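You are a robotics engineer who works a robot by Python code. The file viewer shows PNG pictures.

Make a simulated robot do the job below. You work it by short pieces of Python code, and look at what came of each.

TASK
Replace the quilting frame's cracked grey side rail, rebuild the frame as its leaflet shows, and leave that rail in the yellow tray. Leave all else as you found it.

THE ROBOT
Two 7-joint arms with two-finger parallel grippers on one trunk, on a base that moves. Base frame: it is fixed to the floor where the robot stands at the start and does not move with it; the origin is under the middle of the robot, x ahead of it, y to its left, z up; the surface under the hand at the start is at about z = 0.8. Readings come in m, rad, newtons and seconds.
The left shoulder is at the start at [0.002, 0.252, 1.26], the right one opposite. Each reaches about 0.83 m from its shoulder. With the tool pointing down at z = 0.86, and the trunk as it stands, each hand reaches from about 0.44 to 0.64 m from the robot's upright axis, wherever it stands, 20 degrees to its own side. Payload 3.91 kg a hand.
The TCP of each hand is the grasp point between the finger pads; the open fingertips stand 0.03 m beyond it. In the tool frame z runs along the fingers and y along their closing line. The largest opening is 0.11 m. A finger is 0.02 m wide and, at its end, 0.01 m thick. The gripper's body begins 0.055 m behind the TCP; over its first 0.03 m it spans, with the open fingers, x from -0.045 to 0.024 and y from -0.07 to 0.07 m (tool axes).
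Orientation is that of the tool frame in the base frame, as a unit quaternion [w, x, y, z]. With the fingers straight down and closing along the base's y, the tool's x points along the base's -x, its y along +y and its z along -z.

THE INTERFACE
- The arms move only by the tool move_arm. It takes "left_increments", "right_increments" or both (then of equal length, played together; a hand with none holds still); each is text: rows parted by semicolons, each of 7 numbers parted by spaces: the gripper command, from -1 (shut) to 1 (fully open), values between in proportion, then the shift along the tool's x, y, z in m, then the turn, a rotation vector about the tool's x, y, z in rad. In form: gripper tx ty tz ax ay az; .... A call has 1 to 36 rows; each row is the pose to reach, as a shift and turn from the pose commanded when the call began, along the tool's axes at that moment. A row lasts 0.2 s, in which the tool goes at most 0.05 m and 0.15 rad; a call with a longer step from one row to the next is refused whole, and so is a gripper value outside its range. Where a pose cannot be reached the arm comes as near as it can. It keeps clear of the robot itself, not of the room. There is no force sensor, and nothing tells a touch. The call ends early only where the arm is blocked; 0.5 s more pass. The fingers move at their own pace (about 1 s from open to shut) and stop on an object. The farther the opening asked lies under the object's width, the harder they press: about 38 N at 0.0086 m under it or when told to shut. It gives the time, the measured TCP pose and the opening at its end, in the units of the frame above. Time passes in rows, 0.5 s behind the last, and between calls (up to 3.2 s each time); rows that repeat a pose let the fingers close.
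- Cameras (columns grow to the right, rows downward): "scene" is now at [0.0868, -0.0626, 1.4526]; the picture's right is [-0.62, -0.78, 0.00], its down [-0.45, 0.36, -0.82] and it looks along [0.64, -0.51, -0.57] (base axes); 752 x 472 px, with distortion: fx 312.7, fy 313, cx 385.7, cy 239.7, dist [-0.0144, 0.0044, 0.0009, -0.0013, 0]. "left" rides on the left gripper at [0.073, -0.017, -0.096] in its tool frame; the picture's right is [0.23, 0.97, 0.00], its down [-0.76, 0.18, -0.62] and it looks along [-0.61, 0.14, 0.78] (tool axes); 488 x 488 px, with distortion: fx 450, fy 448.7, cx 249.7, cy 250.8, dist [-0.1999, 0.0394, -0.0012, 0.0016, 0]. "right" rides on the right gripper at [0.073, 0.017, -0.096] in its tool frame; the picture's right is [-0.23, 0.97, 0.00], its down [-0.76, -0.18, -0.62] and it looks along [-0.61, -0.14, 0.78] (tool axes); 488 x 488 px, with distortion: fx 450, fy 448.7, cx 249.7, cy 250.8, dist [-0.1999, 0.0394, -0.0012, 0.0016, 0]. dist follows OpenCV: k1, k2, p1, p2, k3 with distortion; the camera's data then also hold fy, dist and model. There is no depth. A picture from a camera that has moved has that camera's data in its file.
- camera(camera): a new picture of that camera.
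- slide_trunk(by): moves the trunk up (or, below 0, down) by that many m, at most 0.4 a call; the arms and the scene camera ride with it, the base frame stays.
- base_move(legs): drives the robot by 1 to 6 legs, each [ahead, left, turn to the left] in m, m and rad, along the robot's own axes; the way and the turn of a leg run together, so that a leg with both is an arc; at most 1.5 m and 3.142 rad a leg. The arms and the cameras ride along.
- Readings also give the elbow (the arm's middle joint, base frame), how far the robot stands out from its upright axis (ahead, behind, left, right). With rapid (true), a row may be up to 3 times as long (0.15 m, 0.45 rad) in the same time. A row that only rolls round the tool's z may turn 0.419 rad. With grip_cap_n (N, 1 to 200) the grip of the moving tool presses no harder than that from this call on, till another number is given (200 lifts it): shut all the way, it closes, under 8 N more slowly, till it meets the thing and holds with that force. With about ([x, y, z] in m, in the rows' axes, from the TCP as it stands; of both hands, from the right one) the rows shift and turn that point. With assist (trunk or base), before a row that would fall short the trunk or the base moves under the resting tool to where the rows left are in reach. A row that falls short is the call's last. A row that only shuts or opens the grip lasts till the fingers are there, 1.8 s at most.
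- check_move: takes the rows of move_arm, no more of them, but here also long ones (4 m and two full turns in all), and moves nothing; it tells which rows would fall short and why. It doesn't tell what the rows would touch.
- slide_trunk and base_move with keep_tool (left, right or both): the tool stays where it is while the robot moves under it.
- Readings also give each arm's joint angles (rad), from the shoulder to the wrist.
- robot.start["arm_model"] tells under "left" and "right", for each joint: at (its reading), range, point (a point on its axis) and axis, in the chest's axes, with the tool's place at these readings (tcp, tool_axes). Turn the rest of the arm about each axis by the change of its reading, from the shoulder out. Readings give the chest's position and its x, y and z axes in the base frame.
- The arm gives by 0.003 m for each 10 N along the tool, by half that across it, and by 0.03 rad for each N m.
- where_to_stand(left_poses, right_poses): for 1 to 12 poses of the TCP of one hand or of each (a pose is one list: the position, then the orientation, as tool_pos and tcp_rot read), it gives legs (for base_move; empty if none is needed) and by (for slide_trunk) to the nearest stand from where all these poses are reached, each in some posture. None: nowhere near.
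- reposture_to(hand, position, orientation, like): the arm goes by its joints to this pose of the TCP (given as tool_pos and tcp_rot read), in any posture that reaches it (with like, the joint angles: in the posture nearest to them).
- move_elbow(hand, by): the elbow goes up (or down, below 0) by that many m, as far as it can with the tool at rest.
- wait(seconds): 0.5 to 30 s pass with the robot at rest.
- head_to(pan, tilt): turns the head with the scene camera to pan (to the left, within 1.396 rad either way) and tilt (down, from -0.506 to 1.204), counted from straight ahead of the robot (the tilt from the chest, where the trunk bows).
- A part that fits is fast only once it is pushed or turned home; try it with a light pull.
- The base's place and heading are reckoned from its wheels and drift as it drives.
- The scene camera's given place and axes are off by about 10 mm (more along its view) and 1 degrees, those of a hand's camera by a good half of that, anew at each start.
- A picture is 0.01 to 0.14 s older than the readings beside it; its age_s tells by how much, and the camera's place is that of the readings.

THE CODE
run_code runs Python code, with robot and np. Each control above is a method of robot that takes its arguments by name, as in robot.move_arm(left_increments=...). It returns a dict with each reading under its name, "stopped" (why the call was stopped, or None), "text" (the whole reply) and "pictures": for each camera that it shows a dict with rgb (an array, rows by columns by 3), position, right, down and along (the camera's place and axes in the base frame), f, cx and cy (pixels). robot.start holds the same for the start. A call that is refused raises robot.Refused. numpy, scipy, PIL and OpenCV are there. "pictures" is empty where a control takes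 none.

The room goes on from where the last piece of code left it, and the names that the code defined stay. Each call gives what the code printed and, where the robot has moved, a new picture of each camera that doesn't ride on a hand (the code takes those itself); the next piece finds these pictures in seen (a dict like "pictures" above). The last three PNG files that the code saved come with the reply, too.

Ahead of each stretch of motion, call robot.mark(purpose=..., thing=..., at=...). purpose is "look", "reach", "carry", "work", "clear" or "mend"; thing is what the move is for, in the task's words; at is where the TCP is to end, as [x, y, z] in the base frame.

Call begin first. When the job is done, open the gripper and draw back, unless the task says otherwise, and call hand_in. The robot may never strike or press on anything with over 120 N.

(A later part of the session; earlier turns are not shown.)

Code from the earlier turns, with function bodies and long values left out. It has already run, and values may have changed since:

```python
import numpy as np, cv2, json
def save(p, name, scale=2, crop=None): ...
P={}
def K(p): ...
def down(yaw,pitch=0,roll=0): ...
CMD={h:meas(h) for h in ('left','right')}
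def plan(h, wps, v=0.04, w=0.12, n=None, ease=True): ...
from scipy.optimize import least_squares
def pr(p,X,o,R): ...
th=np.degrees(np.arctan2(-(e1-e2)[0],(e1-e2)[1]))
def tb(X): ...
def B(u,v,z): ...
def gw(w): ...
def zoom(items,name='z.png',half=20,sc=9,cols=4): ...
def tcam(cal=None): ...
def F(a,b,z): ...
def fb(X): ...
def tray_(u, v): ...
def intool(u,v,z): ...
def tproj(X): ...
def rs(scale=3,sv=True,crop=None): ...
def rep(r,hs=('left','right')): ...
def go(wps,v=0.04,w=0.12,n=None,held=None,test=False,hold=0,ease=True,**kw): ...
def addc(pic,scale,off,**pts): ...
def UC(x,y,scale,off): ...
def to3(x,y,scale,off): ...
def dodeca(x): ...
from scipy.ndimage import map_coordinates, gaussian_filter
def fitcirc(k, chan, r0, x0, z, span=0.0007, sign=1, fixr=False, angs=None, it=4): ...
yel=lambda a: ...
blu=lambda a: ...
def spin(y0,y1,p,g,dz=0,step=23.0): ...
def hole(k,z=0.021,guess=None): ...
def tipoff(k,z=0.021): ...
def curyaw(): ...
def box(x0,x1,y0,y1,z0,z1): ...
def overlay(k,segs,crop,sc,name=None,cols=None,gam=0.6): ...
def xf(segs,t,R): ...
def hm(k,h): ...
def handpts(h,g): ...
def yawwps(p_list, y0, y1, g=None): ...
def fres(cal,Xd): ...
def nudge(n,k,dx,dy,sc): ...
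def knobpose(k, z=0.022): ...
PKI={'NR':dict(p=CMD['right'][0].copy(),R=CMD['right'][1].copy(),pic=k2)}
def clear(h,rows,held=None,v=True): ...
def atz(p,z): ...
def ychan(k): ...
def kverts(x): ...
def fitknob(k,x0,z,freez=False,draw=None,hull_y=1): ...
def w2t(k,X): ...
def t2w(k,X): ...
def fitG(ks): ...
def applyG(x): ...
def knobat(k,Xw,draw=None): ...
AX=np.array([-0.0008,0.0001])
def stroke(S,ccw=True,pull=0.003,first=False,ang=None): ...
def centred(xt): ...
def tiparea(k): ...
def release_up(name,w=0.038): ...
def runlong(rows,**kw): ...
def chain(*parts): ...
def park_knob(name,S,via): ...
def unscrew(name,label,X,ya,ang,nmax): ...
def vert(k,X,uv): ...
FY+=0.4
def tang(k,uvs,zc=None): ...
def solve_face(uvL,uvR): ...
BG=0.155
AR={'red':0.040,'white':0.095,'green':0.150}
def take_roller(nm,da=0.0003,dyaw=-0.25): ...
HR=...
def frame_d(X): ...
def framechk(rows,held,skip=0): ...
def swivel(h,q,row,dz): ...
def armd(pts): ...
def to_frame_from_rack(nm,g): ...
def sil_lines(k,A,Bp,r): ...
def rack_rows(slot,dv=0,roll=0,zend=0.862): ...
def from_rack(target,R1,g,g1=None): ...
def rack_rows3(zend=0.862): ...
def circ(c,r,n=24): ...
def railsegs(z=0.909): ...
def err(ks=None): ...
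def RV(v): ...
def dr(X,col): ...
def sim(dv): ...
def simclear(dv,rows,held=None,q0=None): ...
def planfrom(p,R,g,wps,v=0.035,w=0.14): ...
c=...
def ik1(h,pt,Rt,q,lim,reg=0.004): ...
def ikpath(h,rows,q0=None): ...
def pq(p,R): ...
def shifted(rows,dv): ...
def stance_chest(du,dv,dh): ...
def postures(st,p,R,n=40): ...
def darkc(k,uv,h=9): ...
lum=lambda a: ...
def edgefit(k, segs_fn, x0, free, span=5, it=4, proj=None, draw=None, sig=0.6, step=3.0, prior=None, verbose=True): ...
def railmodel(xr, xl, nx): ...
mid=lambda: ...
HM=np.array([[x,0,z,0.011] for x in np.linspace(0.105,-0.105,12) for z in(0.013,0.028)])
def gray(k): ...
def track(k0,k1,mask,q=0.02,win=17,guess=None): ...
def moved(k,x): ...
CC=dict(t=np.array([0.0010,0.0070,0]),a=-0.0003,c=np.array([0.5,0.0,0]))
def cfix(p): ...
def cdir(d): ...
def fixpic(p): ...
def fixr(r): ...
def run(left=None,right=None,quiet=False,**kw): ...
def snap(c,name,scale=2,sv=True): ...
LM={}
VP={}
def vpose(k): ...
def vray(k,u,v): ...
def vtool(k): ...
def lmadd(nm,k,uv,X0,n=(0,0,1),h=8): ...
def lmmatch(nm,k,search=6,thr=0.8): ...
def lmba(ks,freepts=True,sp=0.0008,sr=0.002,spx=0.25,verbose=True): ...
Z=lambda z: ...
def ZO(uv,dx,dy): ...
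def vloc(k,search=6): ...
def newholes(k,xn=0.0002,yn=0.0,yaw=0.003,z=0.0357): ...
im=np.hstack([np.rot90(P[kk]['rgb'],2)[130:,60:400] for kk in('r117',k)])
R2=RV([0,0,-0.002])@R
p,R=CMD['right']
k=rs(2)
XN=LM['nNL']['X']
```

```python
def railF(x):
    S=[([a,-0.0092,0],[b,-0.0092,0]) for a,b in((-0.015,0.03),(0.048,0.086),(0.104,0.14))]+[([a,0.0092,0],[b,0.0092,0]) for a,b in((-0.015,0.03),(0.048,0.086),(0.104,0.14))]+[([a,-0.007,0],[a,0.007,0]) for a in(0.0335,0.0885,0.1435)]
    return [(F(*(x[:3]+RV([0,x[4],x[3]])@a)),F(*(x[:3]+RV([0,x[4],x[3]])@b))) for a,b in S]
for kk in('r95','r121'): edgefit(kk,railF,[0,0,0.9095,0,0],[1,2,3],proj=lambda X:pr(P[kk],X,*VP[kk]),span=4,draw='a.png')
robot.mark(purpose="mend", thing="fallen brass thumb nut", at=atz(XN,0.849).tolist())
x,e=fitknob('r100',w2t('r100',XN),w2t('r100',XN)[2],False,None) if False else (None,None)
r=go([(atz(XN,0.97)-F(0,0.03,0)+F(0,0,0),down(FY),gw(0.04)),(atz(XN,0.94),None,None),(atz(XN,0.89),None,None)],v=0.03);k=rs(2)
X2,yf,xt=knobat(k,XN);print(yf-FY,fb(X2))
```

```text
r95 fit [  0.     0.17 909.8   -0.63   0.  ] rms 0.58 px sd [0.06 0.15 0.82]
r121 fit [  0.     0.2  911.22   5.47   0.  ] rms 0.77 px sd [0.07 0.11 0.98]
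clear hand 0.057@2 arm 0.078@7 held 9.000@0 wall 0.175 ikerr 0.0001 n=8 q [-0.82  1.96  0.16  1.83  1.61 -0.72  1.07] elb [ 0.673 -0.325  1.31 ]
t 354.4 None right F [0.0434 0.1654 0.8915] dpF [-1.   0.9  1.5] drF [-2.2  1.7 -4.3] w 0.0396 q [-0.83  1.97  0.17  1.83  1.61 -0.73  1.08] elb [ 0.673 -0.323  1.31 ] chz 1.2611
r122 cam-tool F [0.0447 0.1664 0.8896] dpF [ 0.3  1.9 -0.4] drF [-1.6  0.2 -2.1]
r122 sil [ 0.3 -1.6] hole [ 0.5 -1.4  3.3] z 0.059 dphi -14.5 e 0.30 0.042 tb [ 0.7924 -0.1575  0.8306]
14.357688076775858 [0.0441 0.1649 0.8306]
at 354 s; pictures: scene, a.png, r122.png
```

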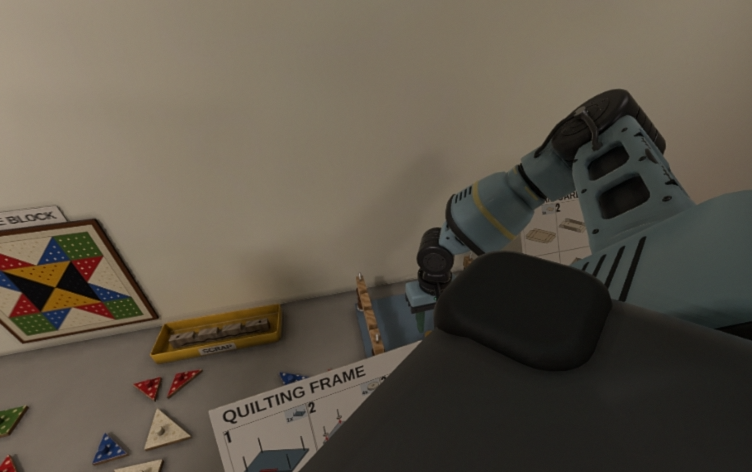

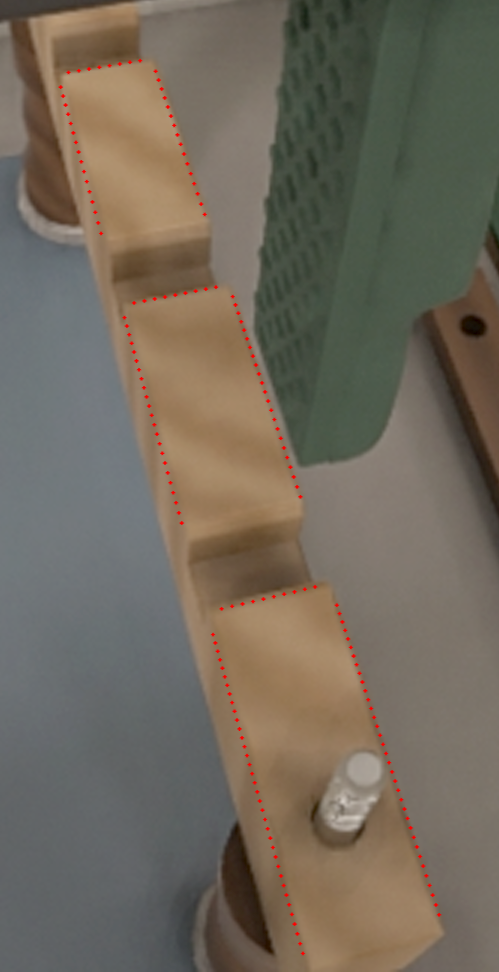

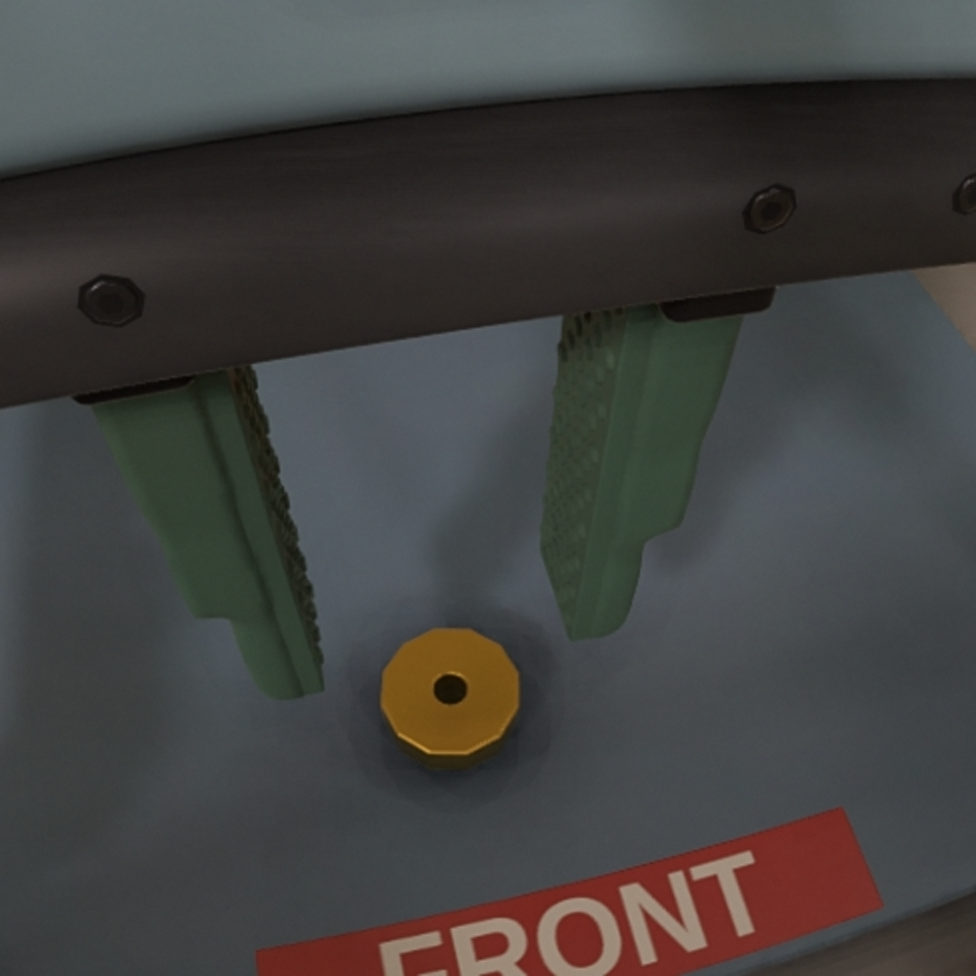

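```python
y=yf-30;pg=atz(centred(xt),0.849)
r=go([(pg+[0,0,0.012],down(y),gw(0.037)),(pg,None,None)],v=0.014);k=rs(sv=False);X2,yf2,xt2=knobat(k,XN)
assert np.abs(xt2[:2]-AX).max()<0.0025
pg=centred(xt2);r=run(right=[(pg,down(y),-1)]*2);k=rs(sv=False)
r=go([(pg+[0,0,0.02],None,None)],v=0.008);k2=rs(sv=False);print(hole(k,0.019),hole(k2,0.019))
zoom([(kk,c) for kk in(k,k2)],half=90,sc=4,cols=2)
print(tb(PKI['FL']['p']),np.degrees(np.arctan2(-PKI['FL']['R'][1,0],-PKI['FL']['R'][0,0]))-th)
XD=B(0.798,-0.462,0.8328)
for yw in(0,-15,-30):
    rows=plan('right',[(atz(pg,0.93),None,None),(F(0.05,0.10,0.975),None,None),(F(0.05,-0.05,0.975),down(th+yw),None),(atz(XD,0.92),None,None),(XD,None,None)],0.035,0.14);cc=clear('right',rows)
```

```text
clear hand 0.091@0 arm 0.066@4 held 9.000@0 wall 0.176 ikerr 0.0000 n=5 q [-1.03  2.02  0.23  1.76  1.61 -0.6   1.36] elb [ 0.688 -0.302  1.293]
t 355.8 None right F [0.0415 0.1634 0.8487] dpF [-1.5  0.4 -0.3] drF [-6.   4.1  1.4] w 0.0379 q [-1.03  2.02  0.23  1.76  1.61 -0.6   1.36] elb [ 0.686 -0.305  1.292] chz 1.2611
r123 cam-tool F [0.0424 0.1624 0.8485] dpF [-0.6 -0.5 -0.5] drF [-4.   3.8  0.7]
r123 sil [-1.8  2.4] hole [-1.4  2.4  3.3] z 0.0178 dphi -1.9 e 0.30 0.073 tb [ 0.7926 -0.1581  0.8306]
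t 356.4 None right F [0.043  0.1639 0.8502] dpF [-1.2 -1.1  1.2] drF [-6.   4.1  1.4] w 0.0254 q [-1.03  2.03  0.24  1.75  1.62 -0.6   1.36] elb [ 0.687 -0.3    1.29 ] chz 1.2611
r124 cam-tool F [0.0443 0.1651 0.8499] dpF [0.  0.1 0.9] drF [-4.4  2.9  2.1]
clear hand 0.106@3 arm 0.068@0 held 9.000@0 wall 0.175 ikerr 0.0000 n=4 q [-0.94  2.    0.21  1.79  1.61 -0.66  1.36] elb [ 0.681 -0.312  1.302]
t 357.5 None right F [0.0432 0.1652 0.869 ] dpF [-1.   0.2  0. ] drF [-6.   4.1  1.4] w 0.0249 q [-0.94  2.    0.21  1.79  1.62 -0.66  1.35] elb [ 0.682 -0.311  1.299] chz 1.2611
r125 cam-tool F [0.0441 0.1656 0.8691] dpF [-0.1  0.6  0.1] drF [-2.8  2.2  1.8]
(array([-0.0019, -0.    ,  0.0033]), np.float64(0.08025028037642867)) (array([-0.0019,  0.    ,  0.0033]), np.float64(0.0780512768881806))
Traceback (most recent call last):
  File "code139", line 7, in <module>
    zoom([(kk,c) for kk in(k,k2)],half=90,sc=4,cols=2)
    ~~~~^^^^^^^^^^^^^^^^^^^^^^^^^^^^^^^^^^^^^^^^^^^^^^
  File "code20", line 15, in zoom
    for pic,(u,v) in items:
            ^^^^^
ValueError: too many values to unpack (expected 2)
at 358 s; pictures: scene
```

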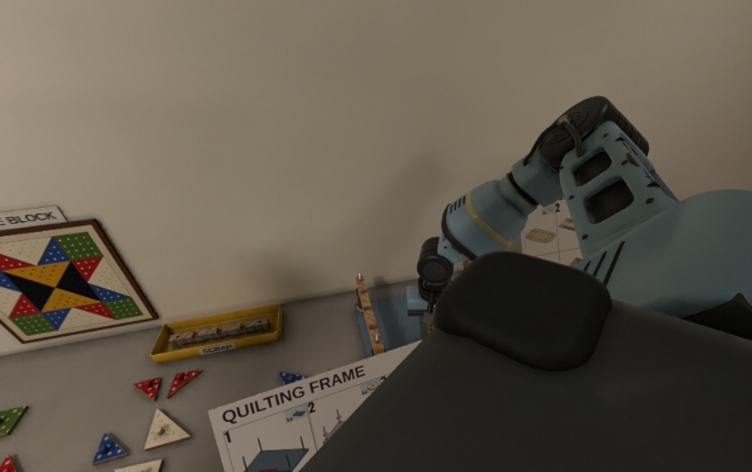

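```python
CN=c=tproj([0,0,0.02])[0]
zoom([(kk,CN) for kk in('r124','r125')],half=90,sc=4,cols=2)
print(tb(PKI['FL']['p']),np.degrees(np.arctan2(-PKI['FL']['R'][1,0],-PKI['FL']['R'][0,0]))-th,y-th)
XD=B(0.798,-0.462,0.8328)
for yw in(0,-14,-30):
    rows=plan('right',[(atz(pg,0.93),None,None),(F(0.06,0.10,0.97),None,None),(F(0.06,-0.05,0.97),down(th+yw),None),(atz(XD,0.92),None,None),(XD,None,None)],0.035,0.14);cc=clear('right',rows)
```

```text
[ 0.762  -0.462   0.8328] 0.0 -14.282311923224144
clear hand 0.019@14 arm 0.059@14 held 9.000@0 wall 0.155 ikerr 0.0001 n=15 q [ 0.28  1.63 -1.2   1.19  2.22 -0.67 -0.12] elb [ 0.597 -0.414  1.253]
clear hand 0.017@14 arm 0.059@14 held 9.000@0 wall 0.155 ikerr 0.0001 n=15 q [ 0.26  1.63 -1.18  1.19  2.22 -0.67  0.12] elb [ 0.598 -0.414  1.253]
clear hand 0.015@14 arm 0.059@14 held 9.000@0 wall 0.155 ikerr 0.0001 n=15 q [ 0.23  1.63 -1.16  1.19  2.23 -0.67  0.4 ] elb [ 0.598 -0.413  1.253]
at 358 s; pictures: z.png
```

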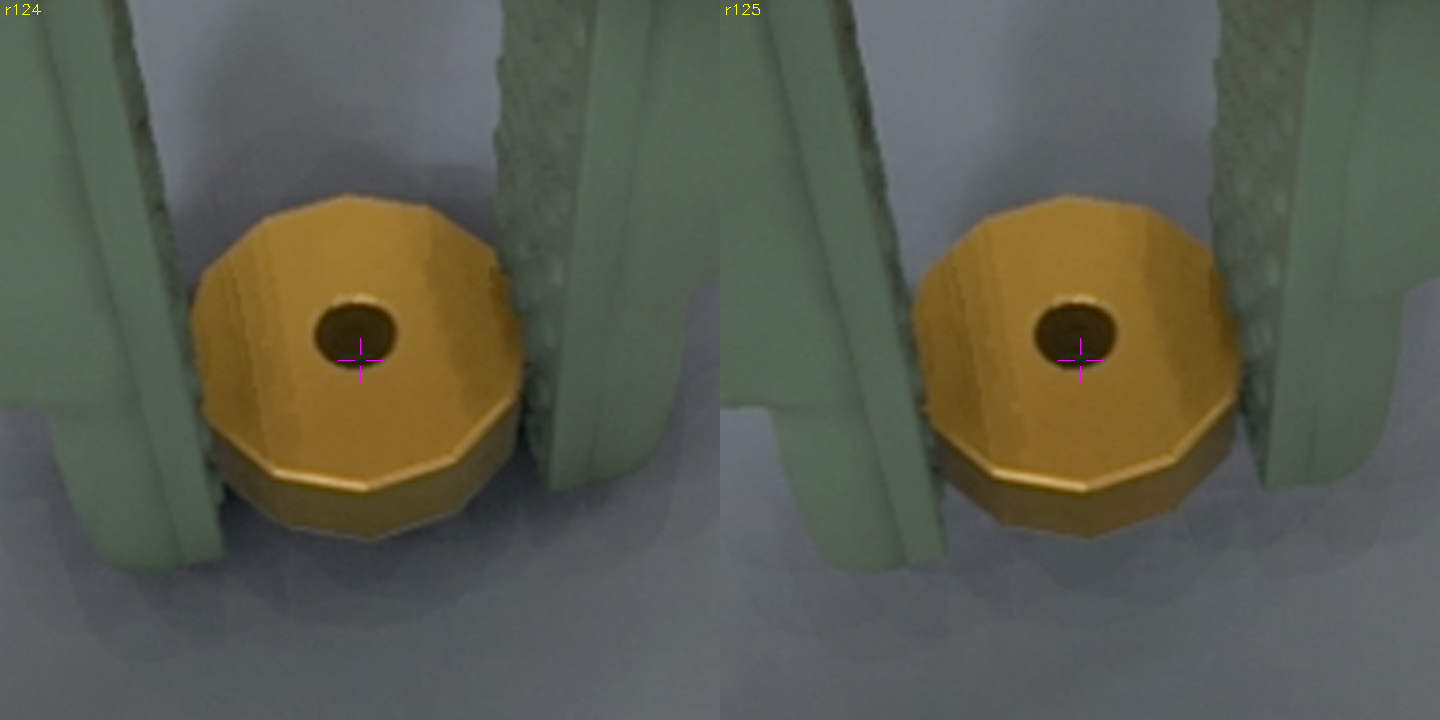

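```python
robot.mark(purpose="carry", thing="fallen brass thumb nut", at=XD.tolist())
r=go([(atz(pg,0.93),None,None),(F(0.06,0.10,0.968),None,None),(F(0.06,-0.05,0.968),down(th),None),(atz(XD,0.92),None,None),(atz(XD,0.85),None,None)],v=0.028);k=rs(2);print(hole(k,0.019))
```

```text
clear hand 0.025@17 arm 0.067@17 held 9.000@0 wall 0.155 ikerr 0.0001 n=18 q [ 0.28  1.68 -1.2   1.24  2.23 -0.68 -0.11] elb [ 0.595 -0.415  1.268]
t 361.6 None right F [ 0.042  -0.1393  0.8512] dpF [-0.5  0.4  1.2] drF [-1.8 -2.2 -1. ] w 0.0249 q [ 0.35  1.68 -1.26  1.25  2.21 -0.68 -0.1 ] elb [ 0.594 -0.418  1.268] chz 1.2606
r126 cam-tool F [ 0.0416 -0.1383  0.8494] dpF [-0.9  1.3 -0.6] drF [-0.  -2.4  2.1]
(array([-0.0019,  0.    ,  0.0033]), np.float64(0.057284248655443626))
at 362 s; pictures: scene, r126.png
```

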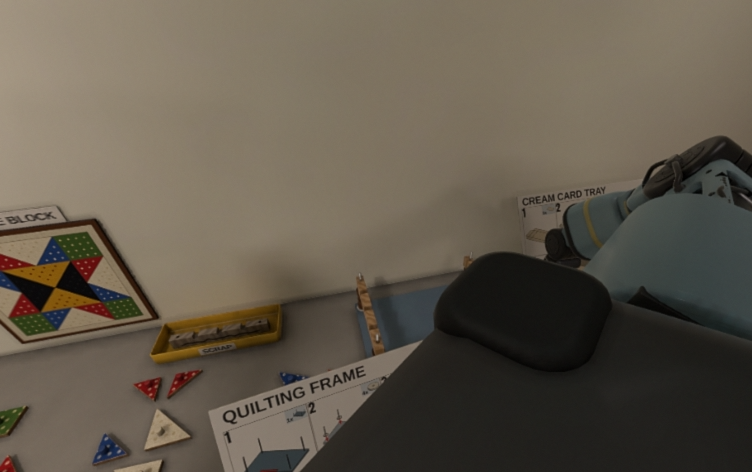

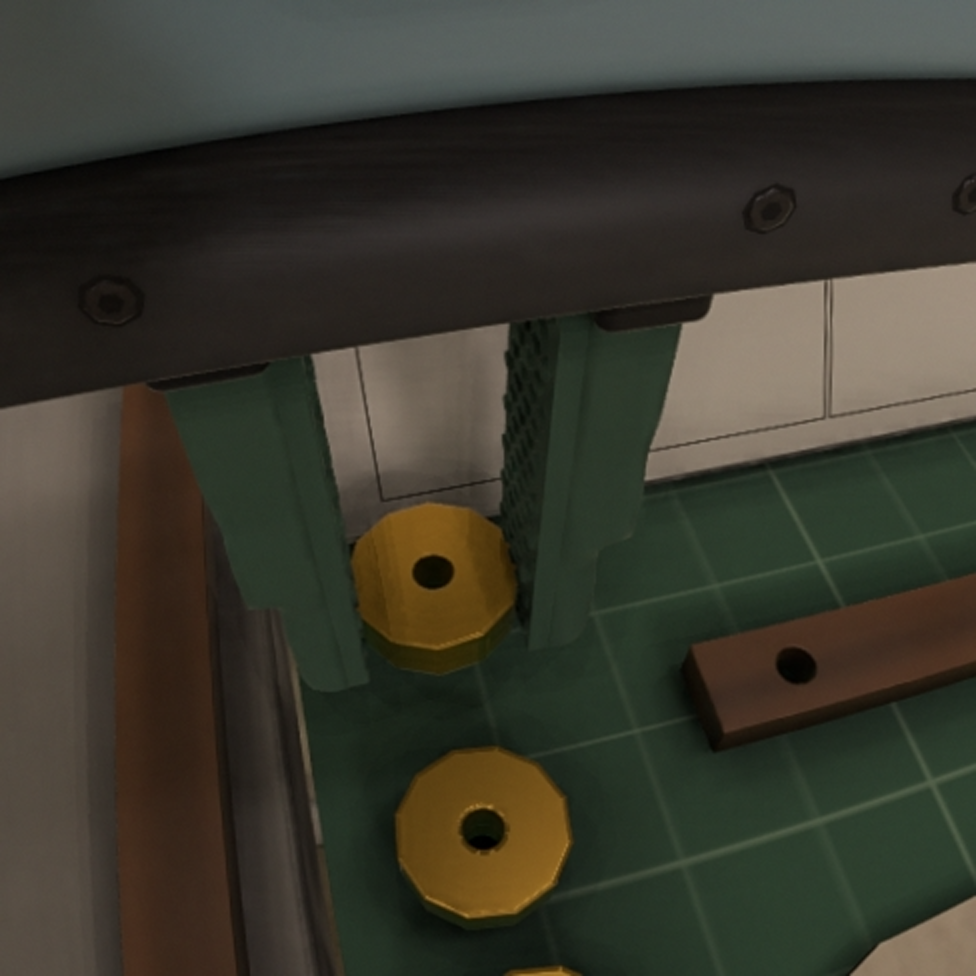

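```python
r=go([(XD,None,None)],v=0.006);release_up('NL',0.037);zoom([(PKI['NL']['pic'],CN)],half=90,sc=3,cols=1)
robot.mark(purpose="reach", thing="green roller", at=PKI['green']['p'].tolist())
pr_=PKI['green']['p'];Rg=PKI['green']['R']
r=go([(atz(XD,0.875),None,None),(B(0.72,-0.44,0.94),None,None),(B(0.60,-0.385,0.965),Rg,gw(0.038)),(atz(pr_,0.955),None,None)],v=0.03);k=rs(2)
```

```text
clear hand 0.019@3 arm 0.059@3 held 9.000@0 wall 0.170 ikerr 0.0000 n=4 q [ 0.35  1.63 -1.26  1.2   2.21 -0.67 -0.12] elb [ 0.597 -0.414  1.252]
t 362.7 None right F [ 0.0421 -0.1396  0.833 ] dpF [-0.4  0.1  0.2] drF [-2.  -0.2 -1. ] w 0.0249 q [ 0.35  1.64 -1.26  1.2   2.21 -0.67 -0.12] elb [ 0.598 -0.418  1.255] chz 1.2605
r127 cam-tool F [ 0.0408 -0.14    0.8317] dpF [-1.6 -0.3 -1.1] drF [-0.4 -0.6 -1.2]
clear hand 0.025@0 arm 0.067@0 held 9.000@0 wall 0.170 ikerr 0.0001 n=12 q [-0.03  2.29 -1.48  2.35  2.16  0.12  0.08] elb [ 0.58  -0.348  1.452]
t 366.2 None right F [-0.1919 -0.0444  0.9567] dpF [-0.5  1.7  1.7] drF [-0.7  6.  -2.1] w 0.0369 q [-0.07  2.3  -1.46  2.35  2.1   0.13  0.15] elb [ 0.583 -0.344  1.455] chz 1.2611
r128 cam-tool F [-0.1928 -0.0466  0.9565] dpF [-1.4 -0.5  1.5] drF [ 0.2  3.5 -2.7]
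at 366 s; pictures: scene, z.png, r128.png
```

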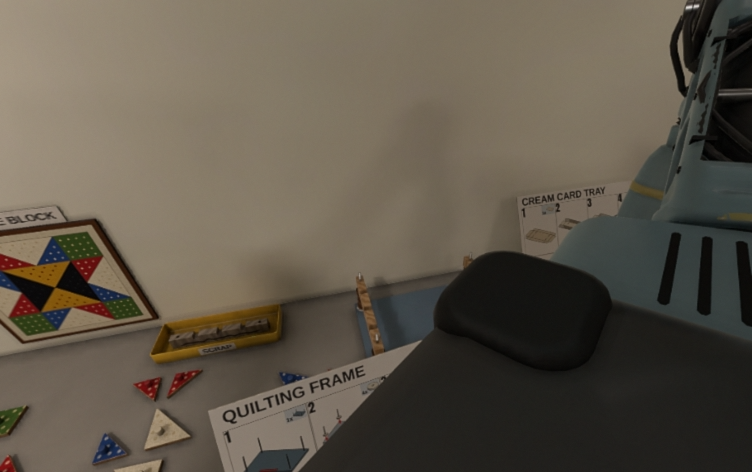

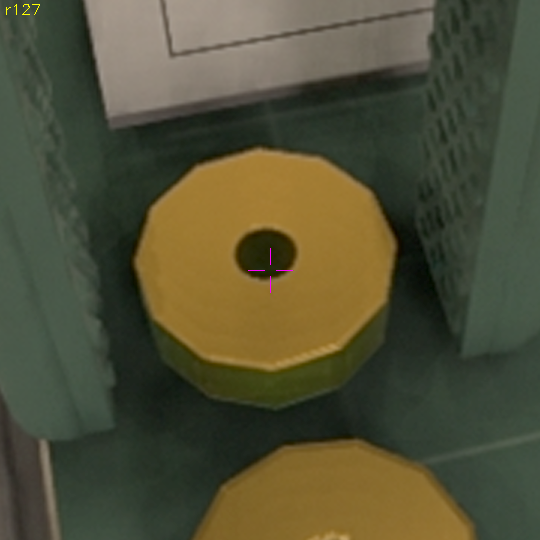

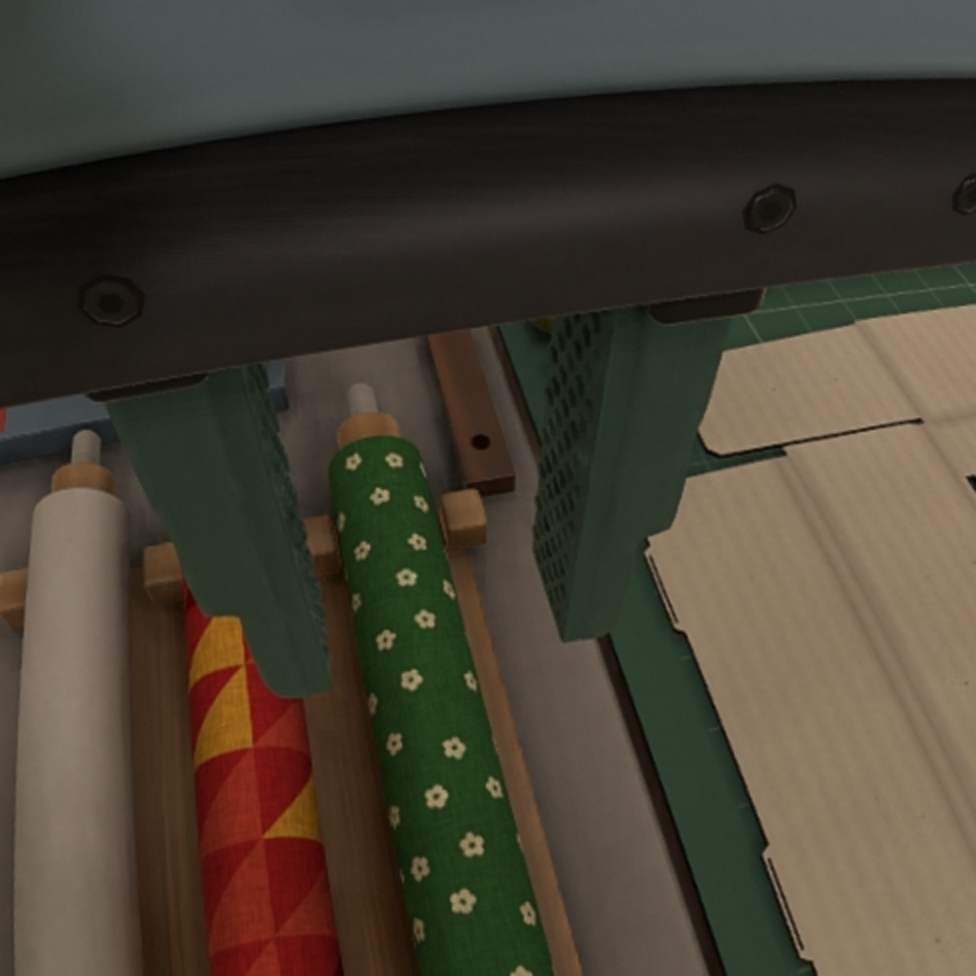

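```python
def silt(o,A,Bp,r):
    d=(Bp-A)/np.linalg.norm(Bp-A);w=(o-A)-((o-A)@d)*d;D=np.linalg.norm(w);w/=D;n=np.cross(d,w)
    return [(A+e,Bp+e) for e in [r*(r/D*w+s*np.sqrt(1-(r/D)**2)*n) for s in(1,-1)]]
OC=tcam()[0]
def cylmodel(rl,rr):
    # x=(y,z at tool x=0, yaw slope, pitch slope, r); rl, rr: x ranges of the two outlines
    def fn(x):
        ax=lambda s:np.array([s,x[0]+x[2]*s,x[1]+x[3]*s]);S=[]
        for side,rg in((0,rl),(1,rr)):
            for a,b in rg: 
                L=silt(OC,ax(a),ax(b),x[4]);L.sort(key=lambda s:-s[0][1]);S.append(L[side])
        return S
    return fn
def oncyl(uv,x,r=None):
    o,d=tray_(*uv);A=np.array([0,x[0],x[1]]);e=np.array([1,x[2],x[3]]);e/=np.linalg.norm(e);r=r or x[4]
    w=o-A;wp=w-(w@e)*e;dp=d-(d@e)*e;a=dp@dp;b=wp@dp;t=(-b-np.sqrt(b*b-a*(wp@wp-r*r)))/a;X=o+t*d;q=X-A;q=q-(q@e)*e
    return (X-A)@e,np.degrees(np.arctan2(q[1],-q[2]))
def flowers(k,x,amax=35):
    a=P[k]['rgb'].astype(float);m=((a[...,0]>0.8*a[...,1])&(a.sum(2)>0)).astype(np.uint8)
    from scipy.ndimage import label,binary_fill_holes,center_of_mass
    ss=np.arange(-0.14,0.065,0.0002);an=np.radians(np.arange(-60,60,0.7));S,A=np.meshgrid(ss,an,indexing='ij')
    X=np.stack([S,x[0]+x[2]*S+x[4]*np.sin(A),x[1]+x[3]*S-x[4]*np.cos(A)],-1);uv=tproj(X.reshape(-1,3));ok=((uv>1)&(uv<486)).all(1)&(uv[:,1]<283-0.135*uv[:,0]+64)
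    im=np.stack([map_coordinates(a[...,c_],[uv[:,1],uv[:,0]],order=1)*ok for c_ in range(3)],-1).reshape(S.shape+(3,))
    return im,ss,an
xg0=edgefit('r91',cylmodel([(0.035,0.052)],[(-0.055,-0.025),(0.02,0.052)]),[0,0.021,0,0,0.016],[0,1,2],draw='a.png')
xg1=edgefit('r128',cylmodel([(-0.11,0.04)],[(-0.11,0.04)]),[0,0.135,0,0,0.016],[0,1,2,3],draw='b.png',span=7)
xg2=edgefit('r89',cylmodel([(-0.10,0.04)],[(-0.10,0.04)]),[0,0.073,0,0,0.016],[0,1,2,3])
ims=[flowers(k,x)[0] for k,x in(('r91',xg0),('r128',xg1),('r89',xg2))];im=np.hstack(ims);im=np.clip((im/255.)**0.7*255,0,255).astype(np.uint8)
for s_ in np.arange(-0.14,0.065,0.02): cv2.putText(im,'%.2f'%s_,(2,int((s_+0.14)/0.0002)),0,0.4,(255,255,0),1);im[int((s_+0.14)/0.0002),::4]=255
save(im,'c.png',1.2)
```

```text
r91 fit [ 0.31 16.37 -2.24  0.   16.  ] rms 0.43 px sd [0.07 0.19 1.4 ]
r128 fit [ -1.86 154.69 -31.54 249.86  16.  ] rms 0.68 px sd [ 0.17  1.56  2.99 29.59]
r89 fit [ -0.67  68.76   3.04 -10.7   16.  ] rms 0.65 px sd [0.03 0.29 0.96 7.23]
at 366 s; pictures: a.png, b.png, c.png
```

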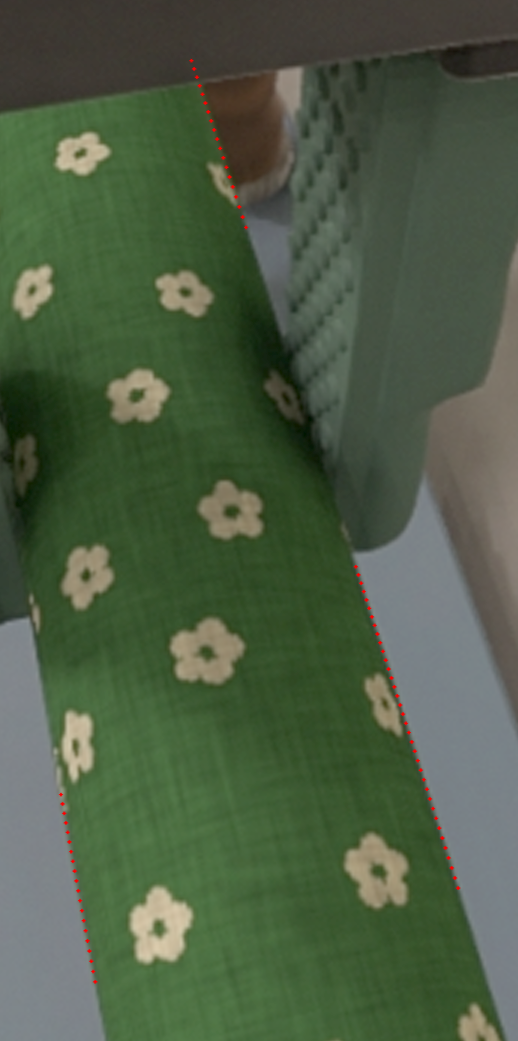

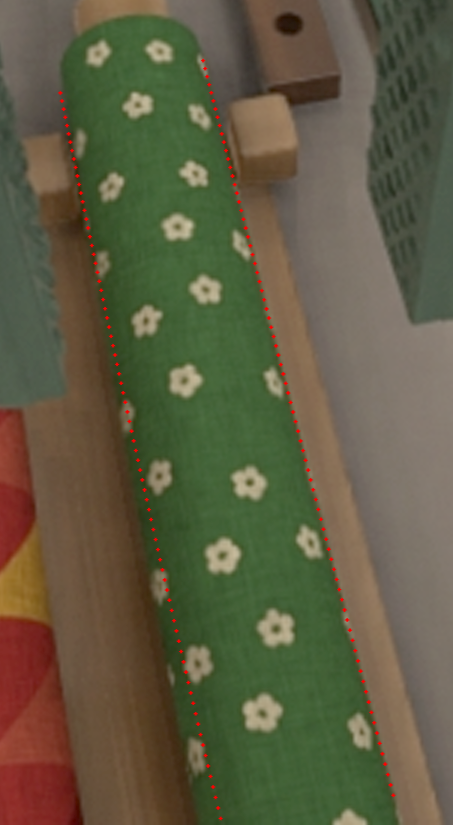

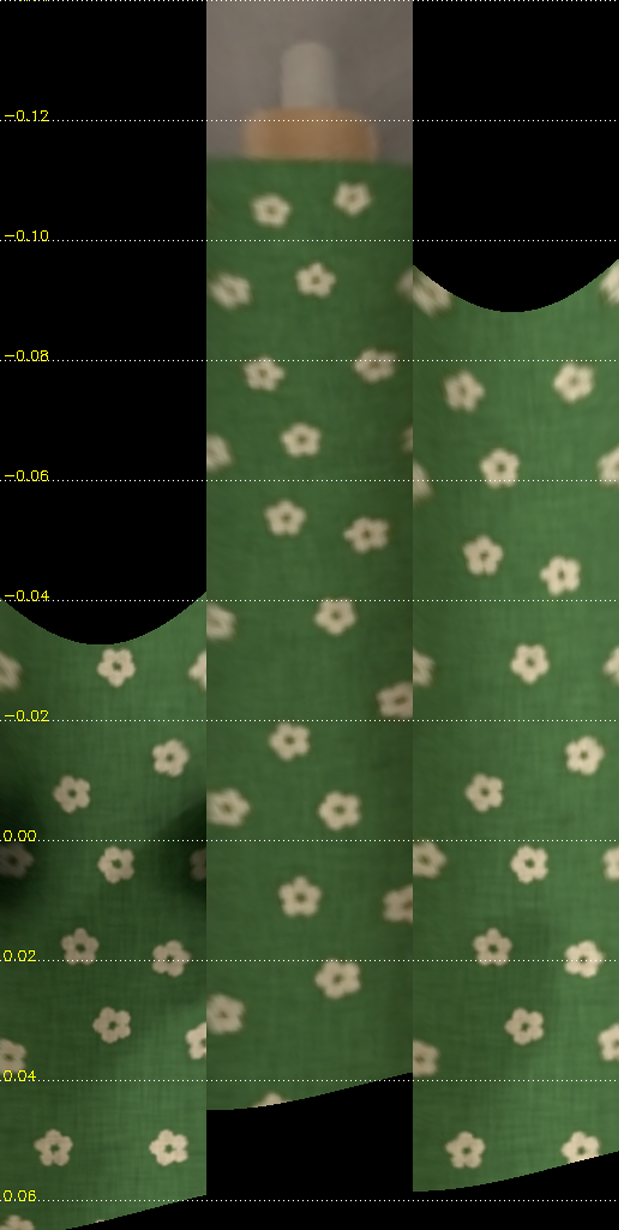

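```python
xg0=edgefit('r91',cylmodel([(0.035,0.052)],[(-0.045,-0.025),(0.02,0.052)]),[0,0.0205,0,0,0.0165],[0,2,4])
xg1=edgefit('r128',cylmodel([(-0.05,0.04)],[(-0.05,0.04)]),[0.001,0.135,0,0,xg0[4]],[0,2],span=4,draw='a.png')
def unw(k,x):
    im,ss,an=flowers(k,x);return im
def axshift(k0,x0,k1,x1,s0=-0.028,s1=0.05,amax=35,chan=lambda im:(im[...,0]+1)/(im[...,1]+im[...,0]+2)):
    # how far the pattern in k1 lies along tool x from where it lay in k0
    a,ss,an=flowers(k0,x0);b=flowers(k1,x1)[0];a=gaussian_filter(chan(a),1).astype(np.float32);b=gaussian_filter(chan(b),1).astype(np.float32)
    i0,i1=np.searchsorted(ss,[s0,s1]);j0,j1=np.searchsorted(np.degrees(an),[-amax,amax]);t=a[i0:i1,j0:j1];m=30
    M=cv2.matchTemplate(b[i0-m:i1+m],t,cv2.TM_CCOEFF_NORMED);i,j=np.unravel_index(M.argmax(),M.shape);d=0.5*(M[i-1,j]-M[i+1,j])/(M[i-1,j]-2*M[i,j]+M[i+1,j]) if 0<i<2*m else 0
    dx=(i+d-m)*0.0002;print(k0,'->',k1,'axial %.2f mm'%(dx*1e3),'turn %.1f'%((j-j0)*0.7),'ncc %.2f'%M.max());return dx
axshift('r91',xg0,'r128',xg1,s1=0.035)
p=pr_+CMD['right'][1]@np.array([0,xg1[0],0])
r=go([(atz(p,0.88),None,gw(0.038)),(atz(p,0.8418),None,None)],v=0.02);k=rs(sv=False)
xg=edgefit(k,cylmodel([(0.035,0.052)],[(-0.045,-0.025),(0.02,0.052)]),[0,0.021,0,0,xg0[4]],[0,1,2],span=9,draw='b.png');axshift('r91',xg0,k,xg)
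```

```text
r91 fit [-0.03 20.5  -2.72  0.   16.55] rms 0.55 px sd [0.06 1.29 0.03]
r128 fit [  0.88 135.    -6.16   0.    16.55] rms 0.68 px sd [0.05 1.91]
r91 -> r128 axial -0.19 mm turn 2.1 ncc 0.96
clear hand 0.095@6 arm 0.099@6 held 9.000@0 wall 0.406 ikerr 0.0000 n=7 q [-0.56  1.97 -1.06  2.14  2.46  0.33 -0.11] elb [ 0.641 -0.362  1.33 ]
t 368.0 None right F [-0.1927 -0.0456  0.8428] dpF [-1.4 -0.4  1. ] drF [-1.   7.9 -2.1] w 0.0369 q [-0.57  1.98 -1.05  2.14  2.45  0.33 -0.09] elb [ 0.642 -0.359  1.33 ] chz 1.2611
r129 cam-tool F [-0.1926 -0.045   0.8415] dpF [-1.3  0.2 -0.3] drF [ 0.8  3.9 -1. ]
r129 fit [ 0.83 20.66 -4.15  0.   16.55] rms 0.52 px sd [0.08 0.33 0.98]
r91 -> r129 axial 0.34 mm turn 2.1 ncc 0.95
at 368 s; pictures: scene, a.png, b.png
```

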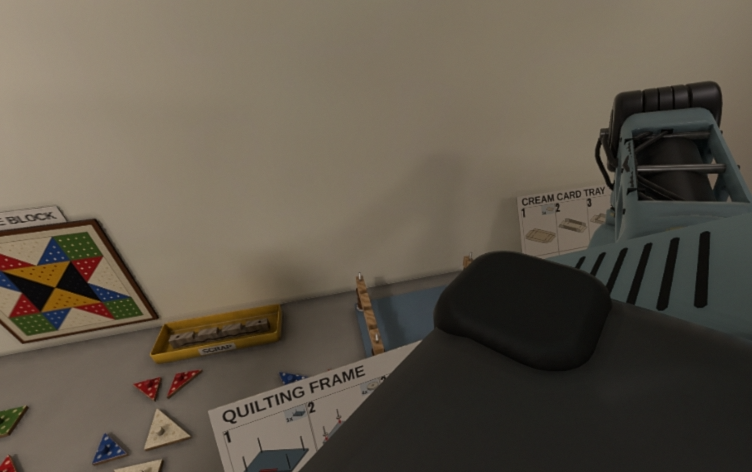

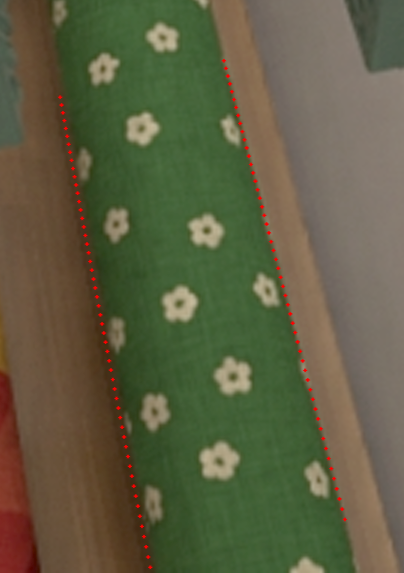

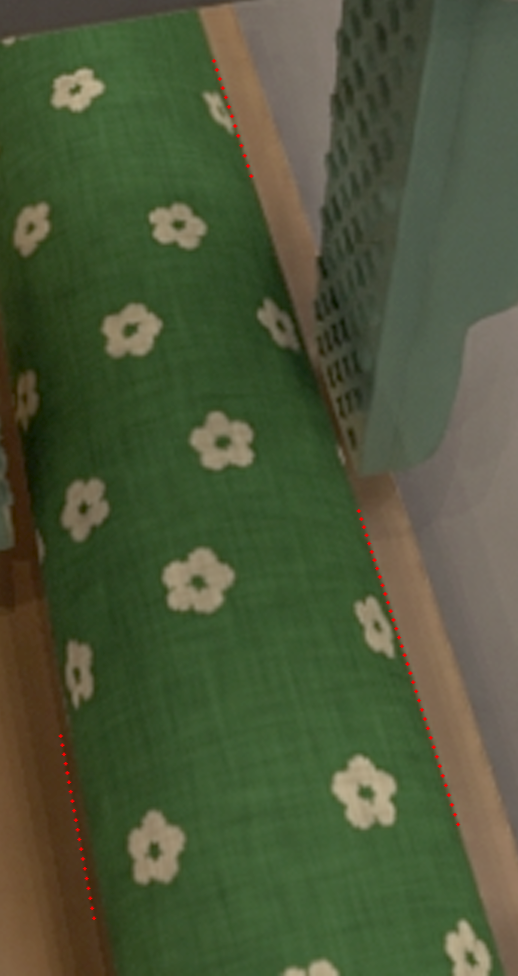

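```python
p,R=CMD['right'];p=p+R@np.array([0,0.0004,0])
r=run(right=[(p,R,-1)]*2)
robot.mark(purpose="carry", thing="green roller", at=F(AR['green'],BG,0.923).tolist())
r=go([(atz(p,0.865),None,None)],v=0.008,held=HR);k=rs(sv=False)
def greenness(k):
    pass
def inhand(k0,k1,x0,amax=42,verbose=True):
    # rigid change of the held roller between two pictures, from tracked pattern points
    m=np.zeros((488,488),np.uint8);S,A=np.meshgrid(np.arange(-0.026,0.058,0.0002),np.radians(np.arange(-amax,amax+8,0.5)));X=np.stack([S,x0[0]+x0[2]*S+x0[4]*np.sin(A),x0[1]-x0[4]*np.cos(A)],-1).reshape(-1,3);uv=np.round(tproj(X)).astype(int);ok=((uv>6)&(uv<481)).all(1);m[uv[ok,1],uv[ok,0]]=1;m=cv2.morphologyEx(m,cv2.MORPH_CLOSE,np.ones((3,3)))
    ch=lambda k:(lambda a:np.clip((a[...,0]+1)/(a[...,1]+a[...,0]+2)*400-90,0,255).astype(np.uint8))(gaussian_filter(P[k]['rgb'].astype(float),(0.7,0.7,0)))
    a,b=ch(k0),ch(k1);q0=cv2.goodFeaturesToTrack(cv2.GaussianBlur(a,(0,0),1.2),40,0.05,14,mask=m,blockSize=11);kw=dict(winSize=(25,25),maxLevel=2,criteria=(3,50,0.001));q1,s,_=cv2.calcOpticalFlowPyrLK(a,b,q0,None,**kw);q0=q0[s[:,0]>0,0].astype(float);q1=q1[s[:,0]>0,0].astype(float)
    sa=np.array([oncyl(u,x0) for u in q0]);Y=np.c_[sa[:,0],x0[4]*np.sin(np.radians(sa[:,1])),-x0[4]*np.cos(np.radians(sa[:,1]))]
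    def X_(d): return np.array([d[0],x0[0]+d[1],x0[1]+d[2]])+(RV([0,-d[4],x0[2]+d[3]])@RV([d[5],0,0])@Y.T).T
    b0=tproj(X_(np.zeros(6)))-q0
    s=least_squares(lambda d:np.r_[(tproj(X_(d))-b0-q1).ravel()/0.15,d[1]/0.0001,d[2]/0.002,d[3]/0.002,d[4]/0.02],np.zeros(6),loss='soft_l1',x_scale=1e-3)
    if verbose: print(k0,'->',k1,'n',len(q0),'dx dy dz yaw pitch(dz/dx) turn',(s.x*1e3).round(2),'sd',(np.sqrt(np.diag(np.linalg.inv(s.jac.T@s.jac)))*1e3).round(2),'rms',(np.sqrt(np.mean(s.fun[:-4]**2))*0.15).round(2))
    return s.x
dg=inhand('r91',k,xg0);inhand('r91','r90',xg0)
im=np.hstack([np.rot90(P[kk]['rgb'],2)[130:,60:400] for kk in('r91',k)]);save(np.clip((im/255.)**0.7*255,0,255).astype(np.uint8),'b.png',2.5)
im=np.hstack([np.rot90(P[kk]['rgb'],2)[130:] for kk in('r83','r89')]);save(np.clip((im/255.)**0.7*255,0,255).astype(np.uint8),'a.png',2)
```

```text
t 368.7 None right F [-0.193  -0.0451  0.8414] dpF [-1.6 -0.3 -0.4] drF [-1.   7.9 -2.1] w 0.0304 q [-0.58  1.98 -1.04  2.14  2.46  0.33 -0.09] elb [ 0.642 -0.359  1.33 ] chz 1.2611
clear hand 0.095@0 arm 0.099@0 held 0.133@0 wall 0.406 ikerr 0.0000 n=4 q [-0.49  2.04 -1.14  2.19  2.38  0.33 -0.03] elb [ 0.641 -0.353  1.353]
t 370.0 None right F [-0.1921 -0.0445  0.8651] dpF [-0.7  0.3  0.1] drF [-0.7  6.  -2.1] w 0.0304 q [-0.48  2.03 -1.14  2.2   2.42  0.31 -0.06] elb [ 0.636 -0.355  1.353] chz 1.262
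r130 cam-tool F [-0.1919 -0.0426  0.8652] dpF [-0.6  2.2  0.2] drF [ 0.3  3.7 -1.7]
r91 -> r130 n 14 dx dy dz yaw pitch(dz/dx) turn [-1.27 -0.02  2.66 -2.15  7.49 59.09] sd [0.08 0.06 0.09 0.6  2.32 4.04] rms 0.12
r91 -> r90 n 14 dx dy dz yaw pitch(dz/dx) turn [-0.   -0.   -0.01  0.18  0.24 -0.01] sd [0.06 0.05 0.07 0.53 1.9  3.38] rms 0.03
at 370 s; pictures: scene, b.png, a.png
```

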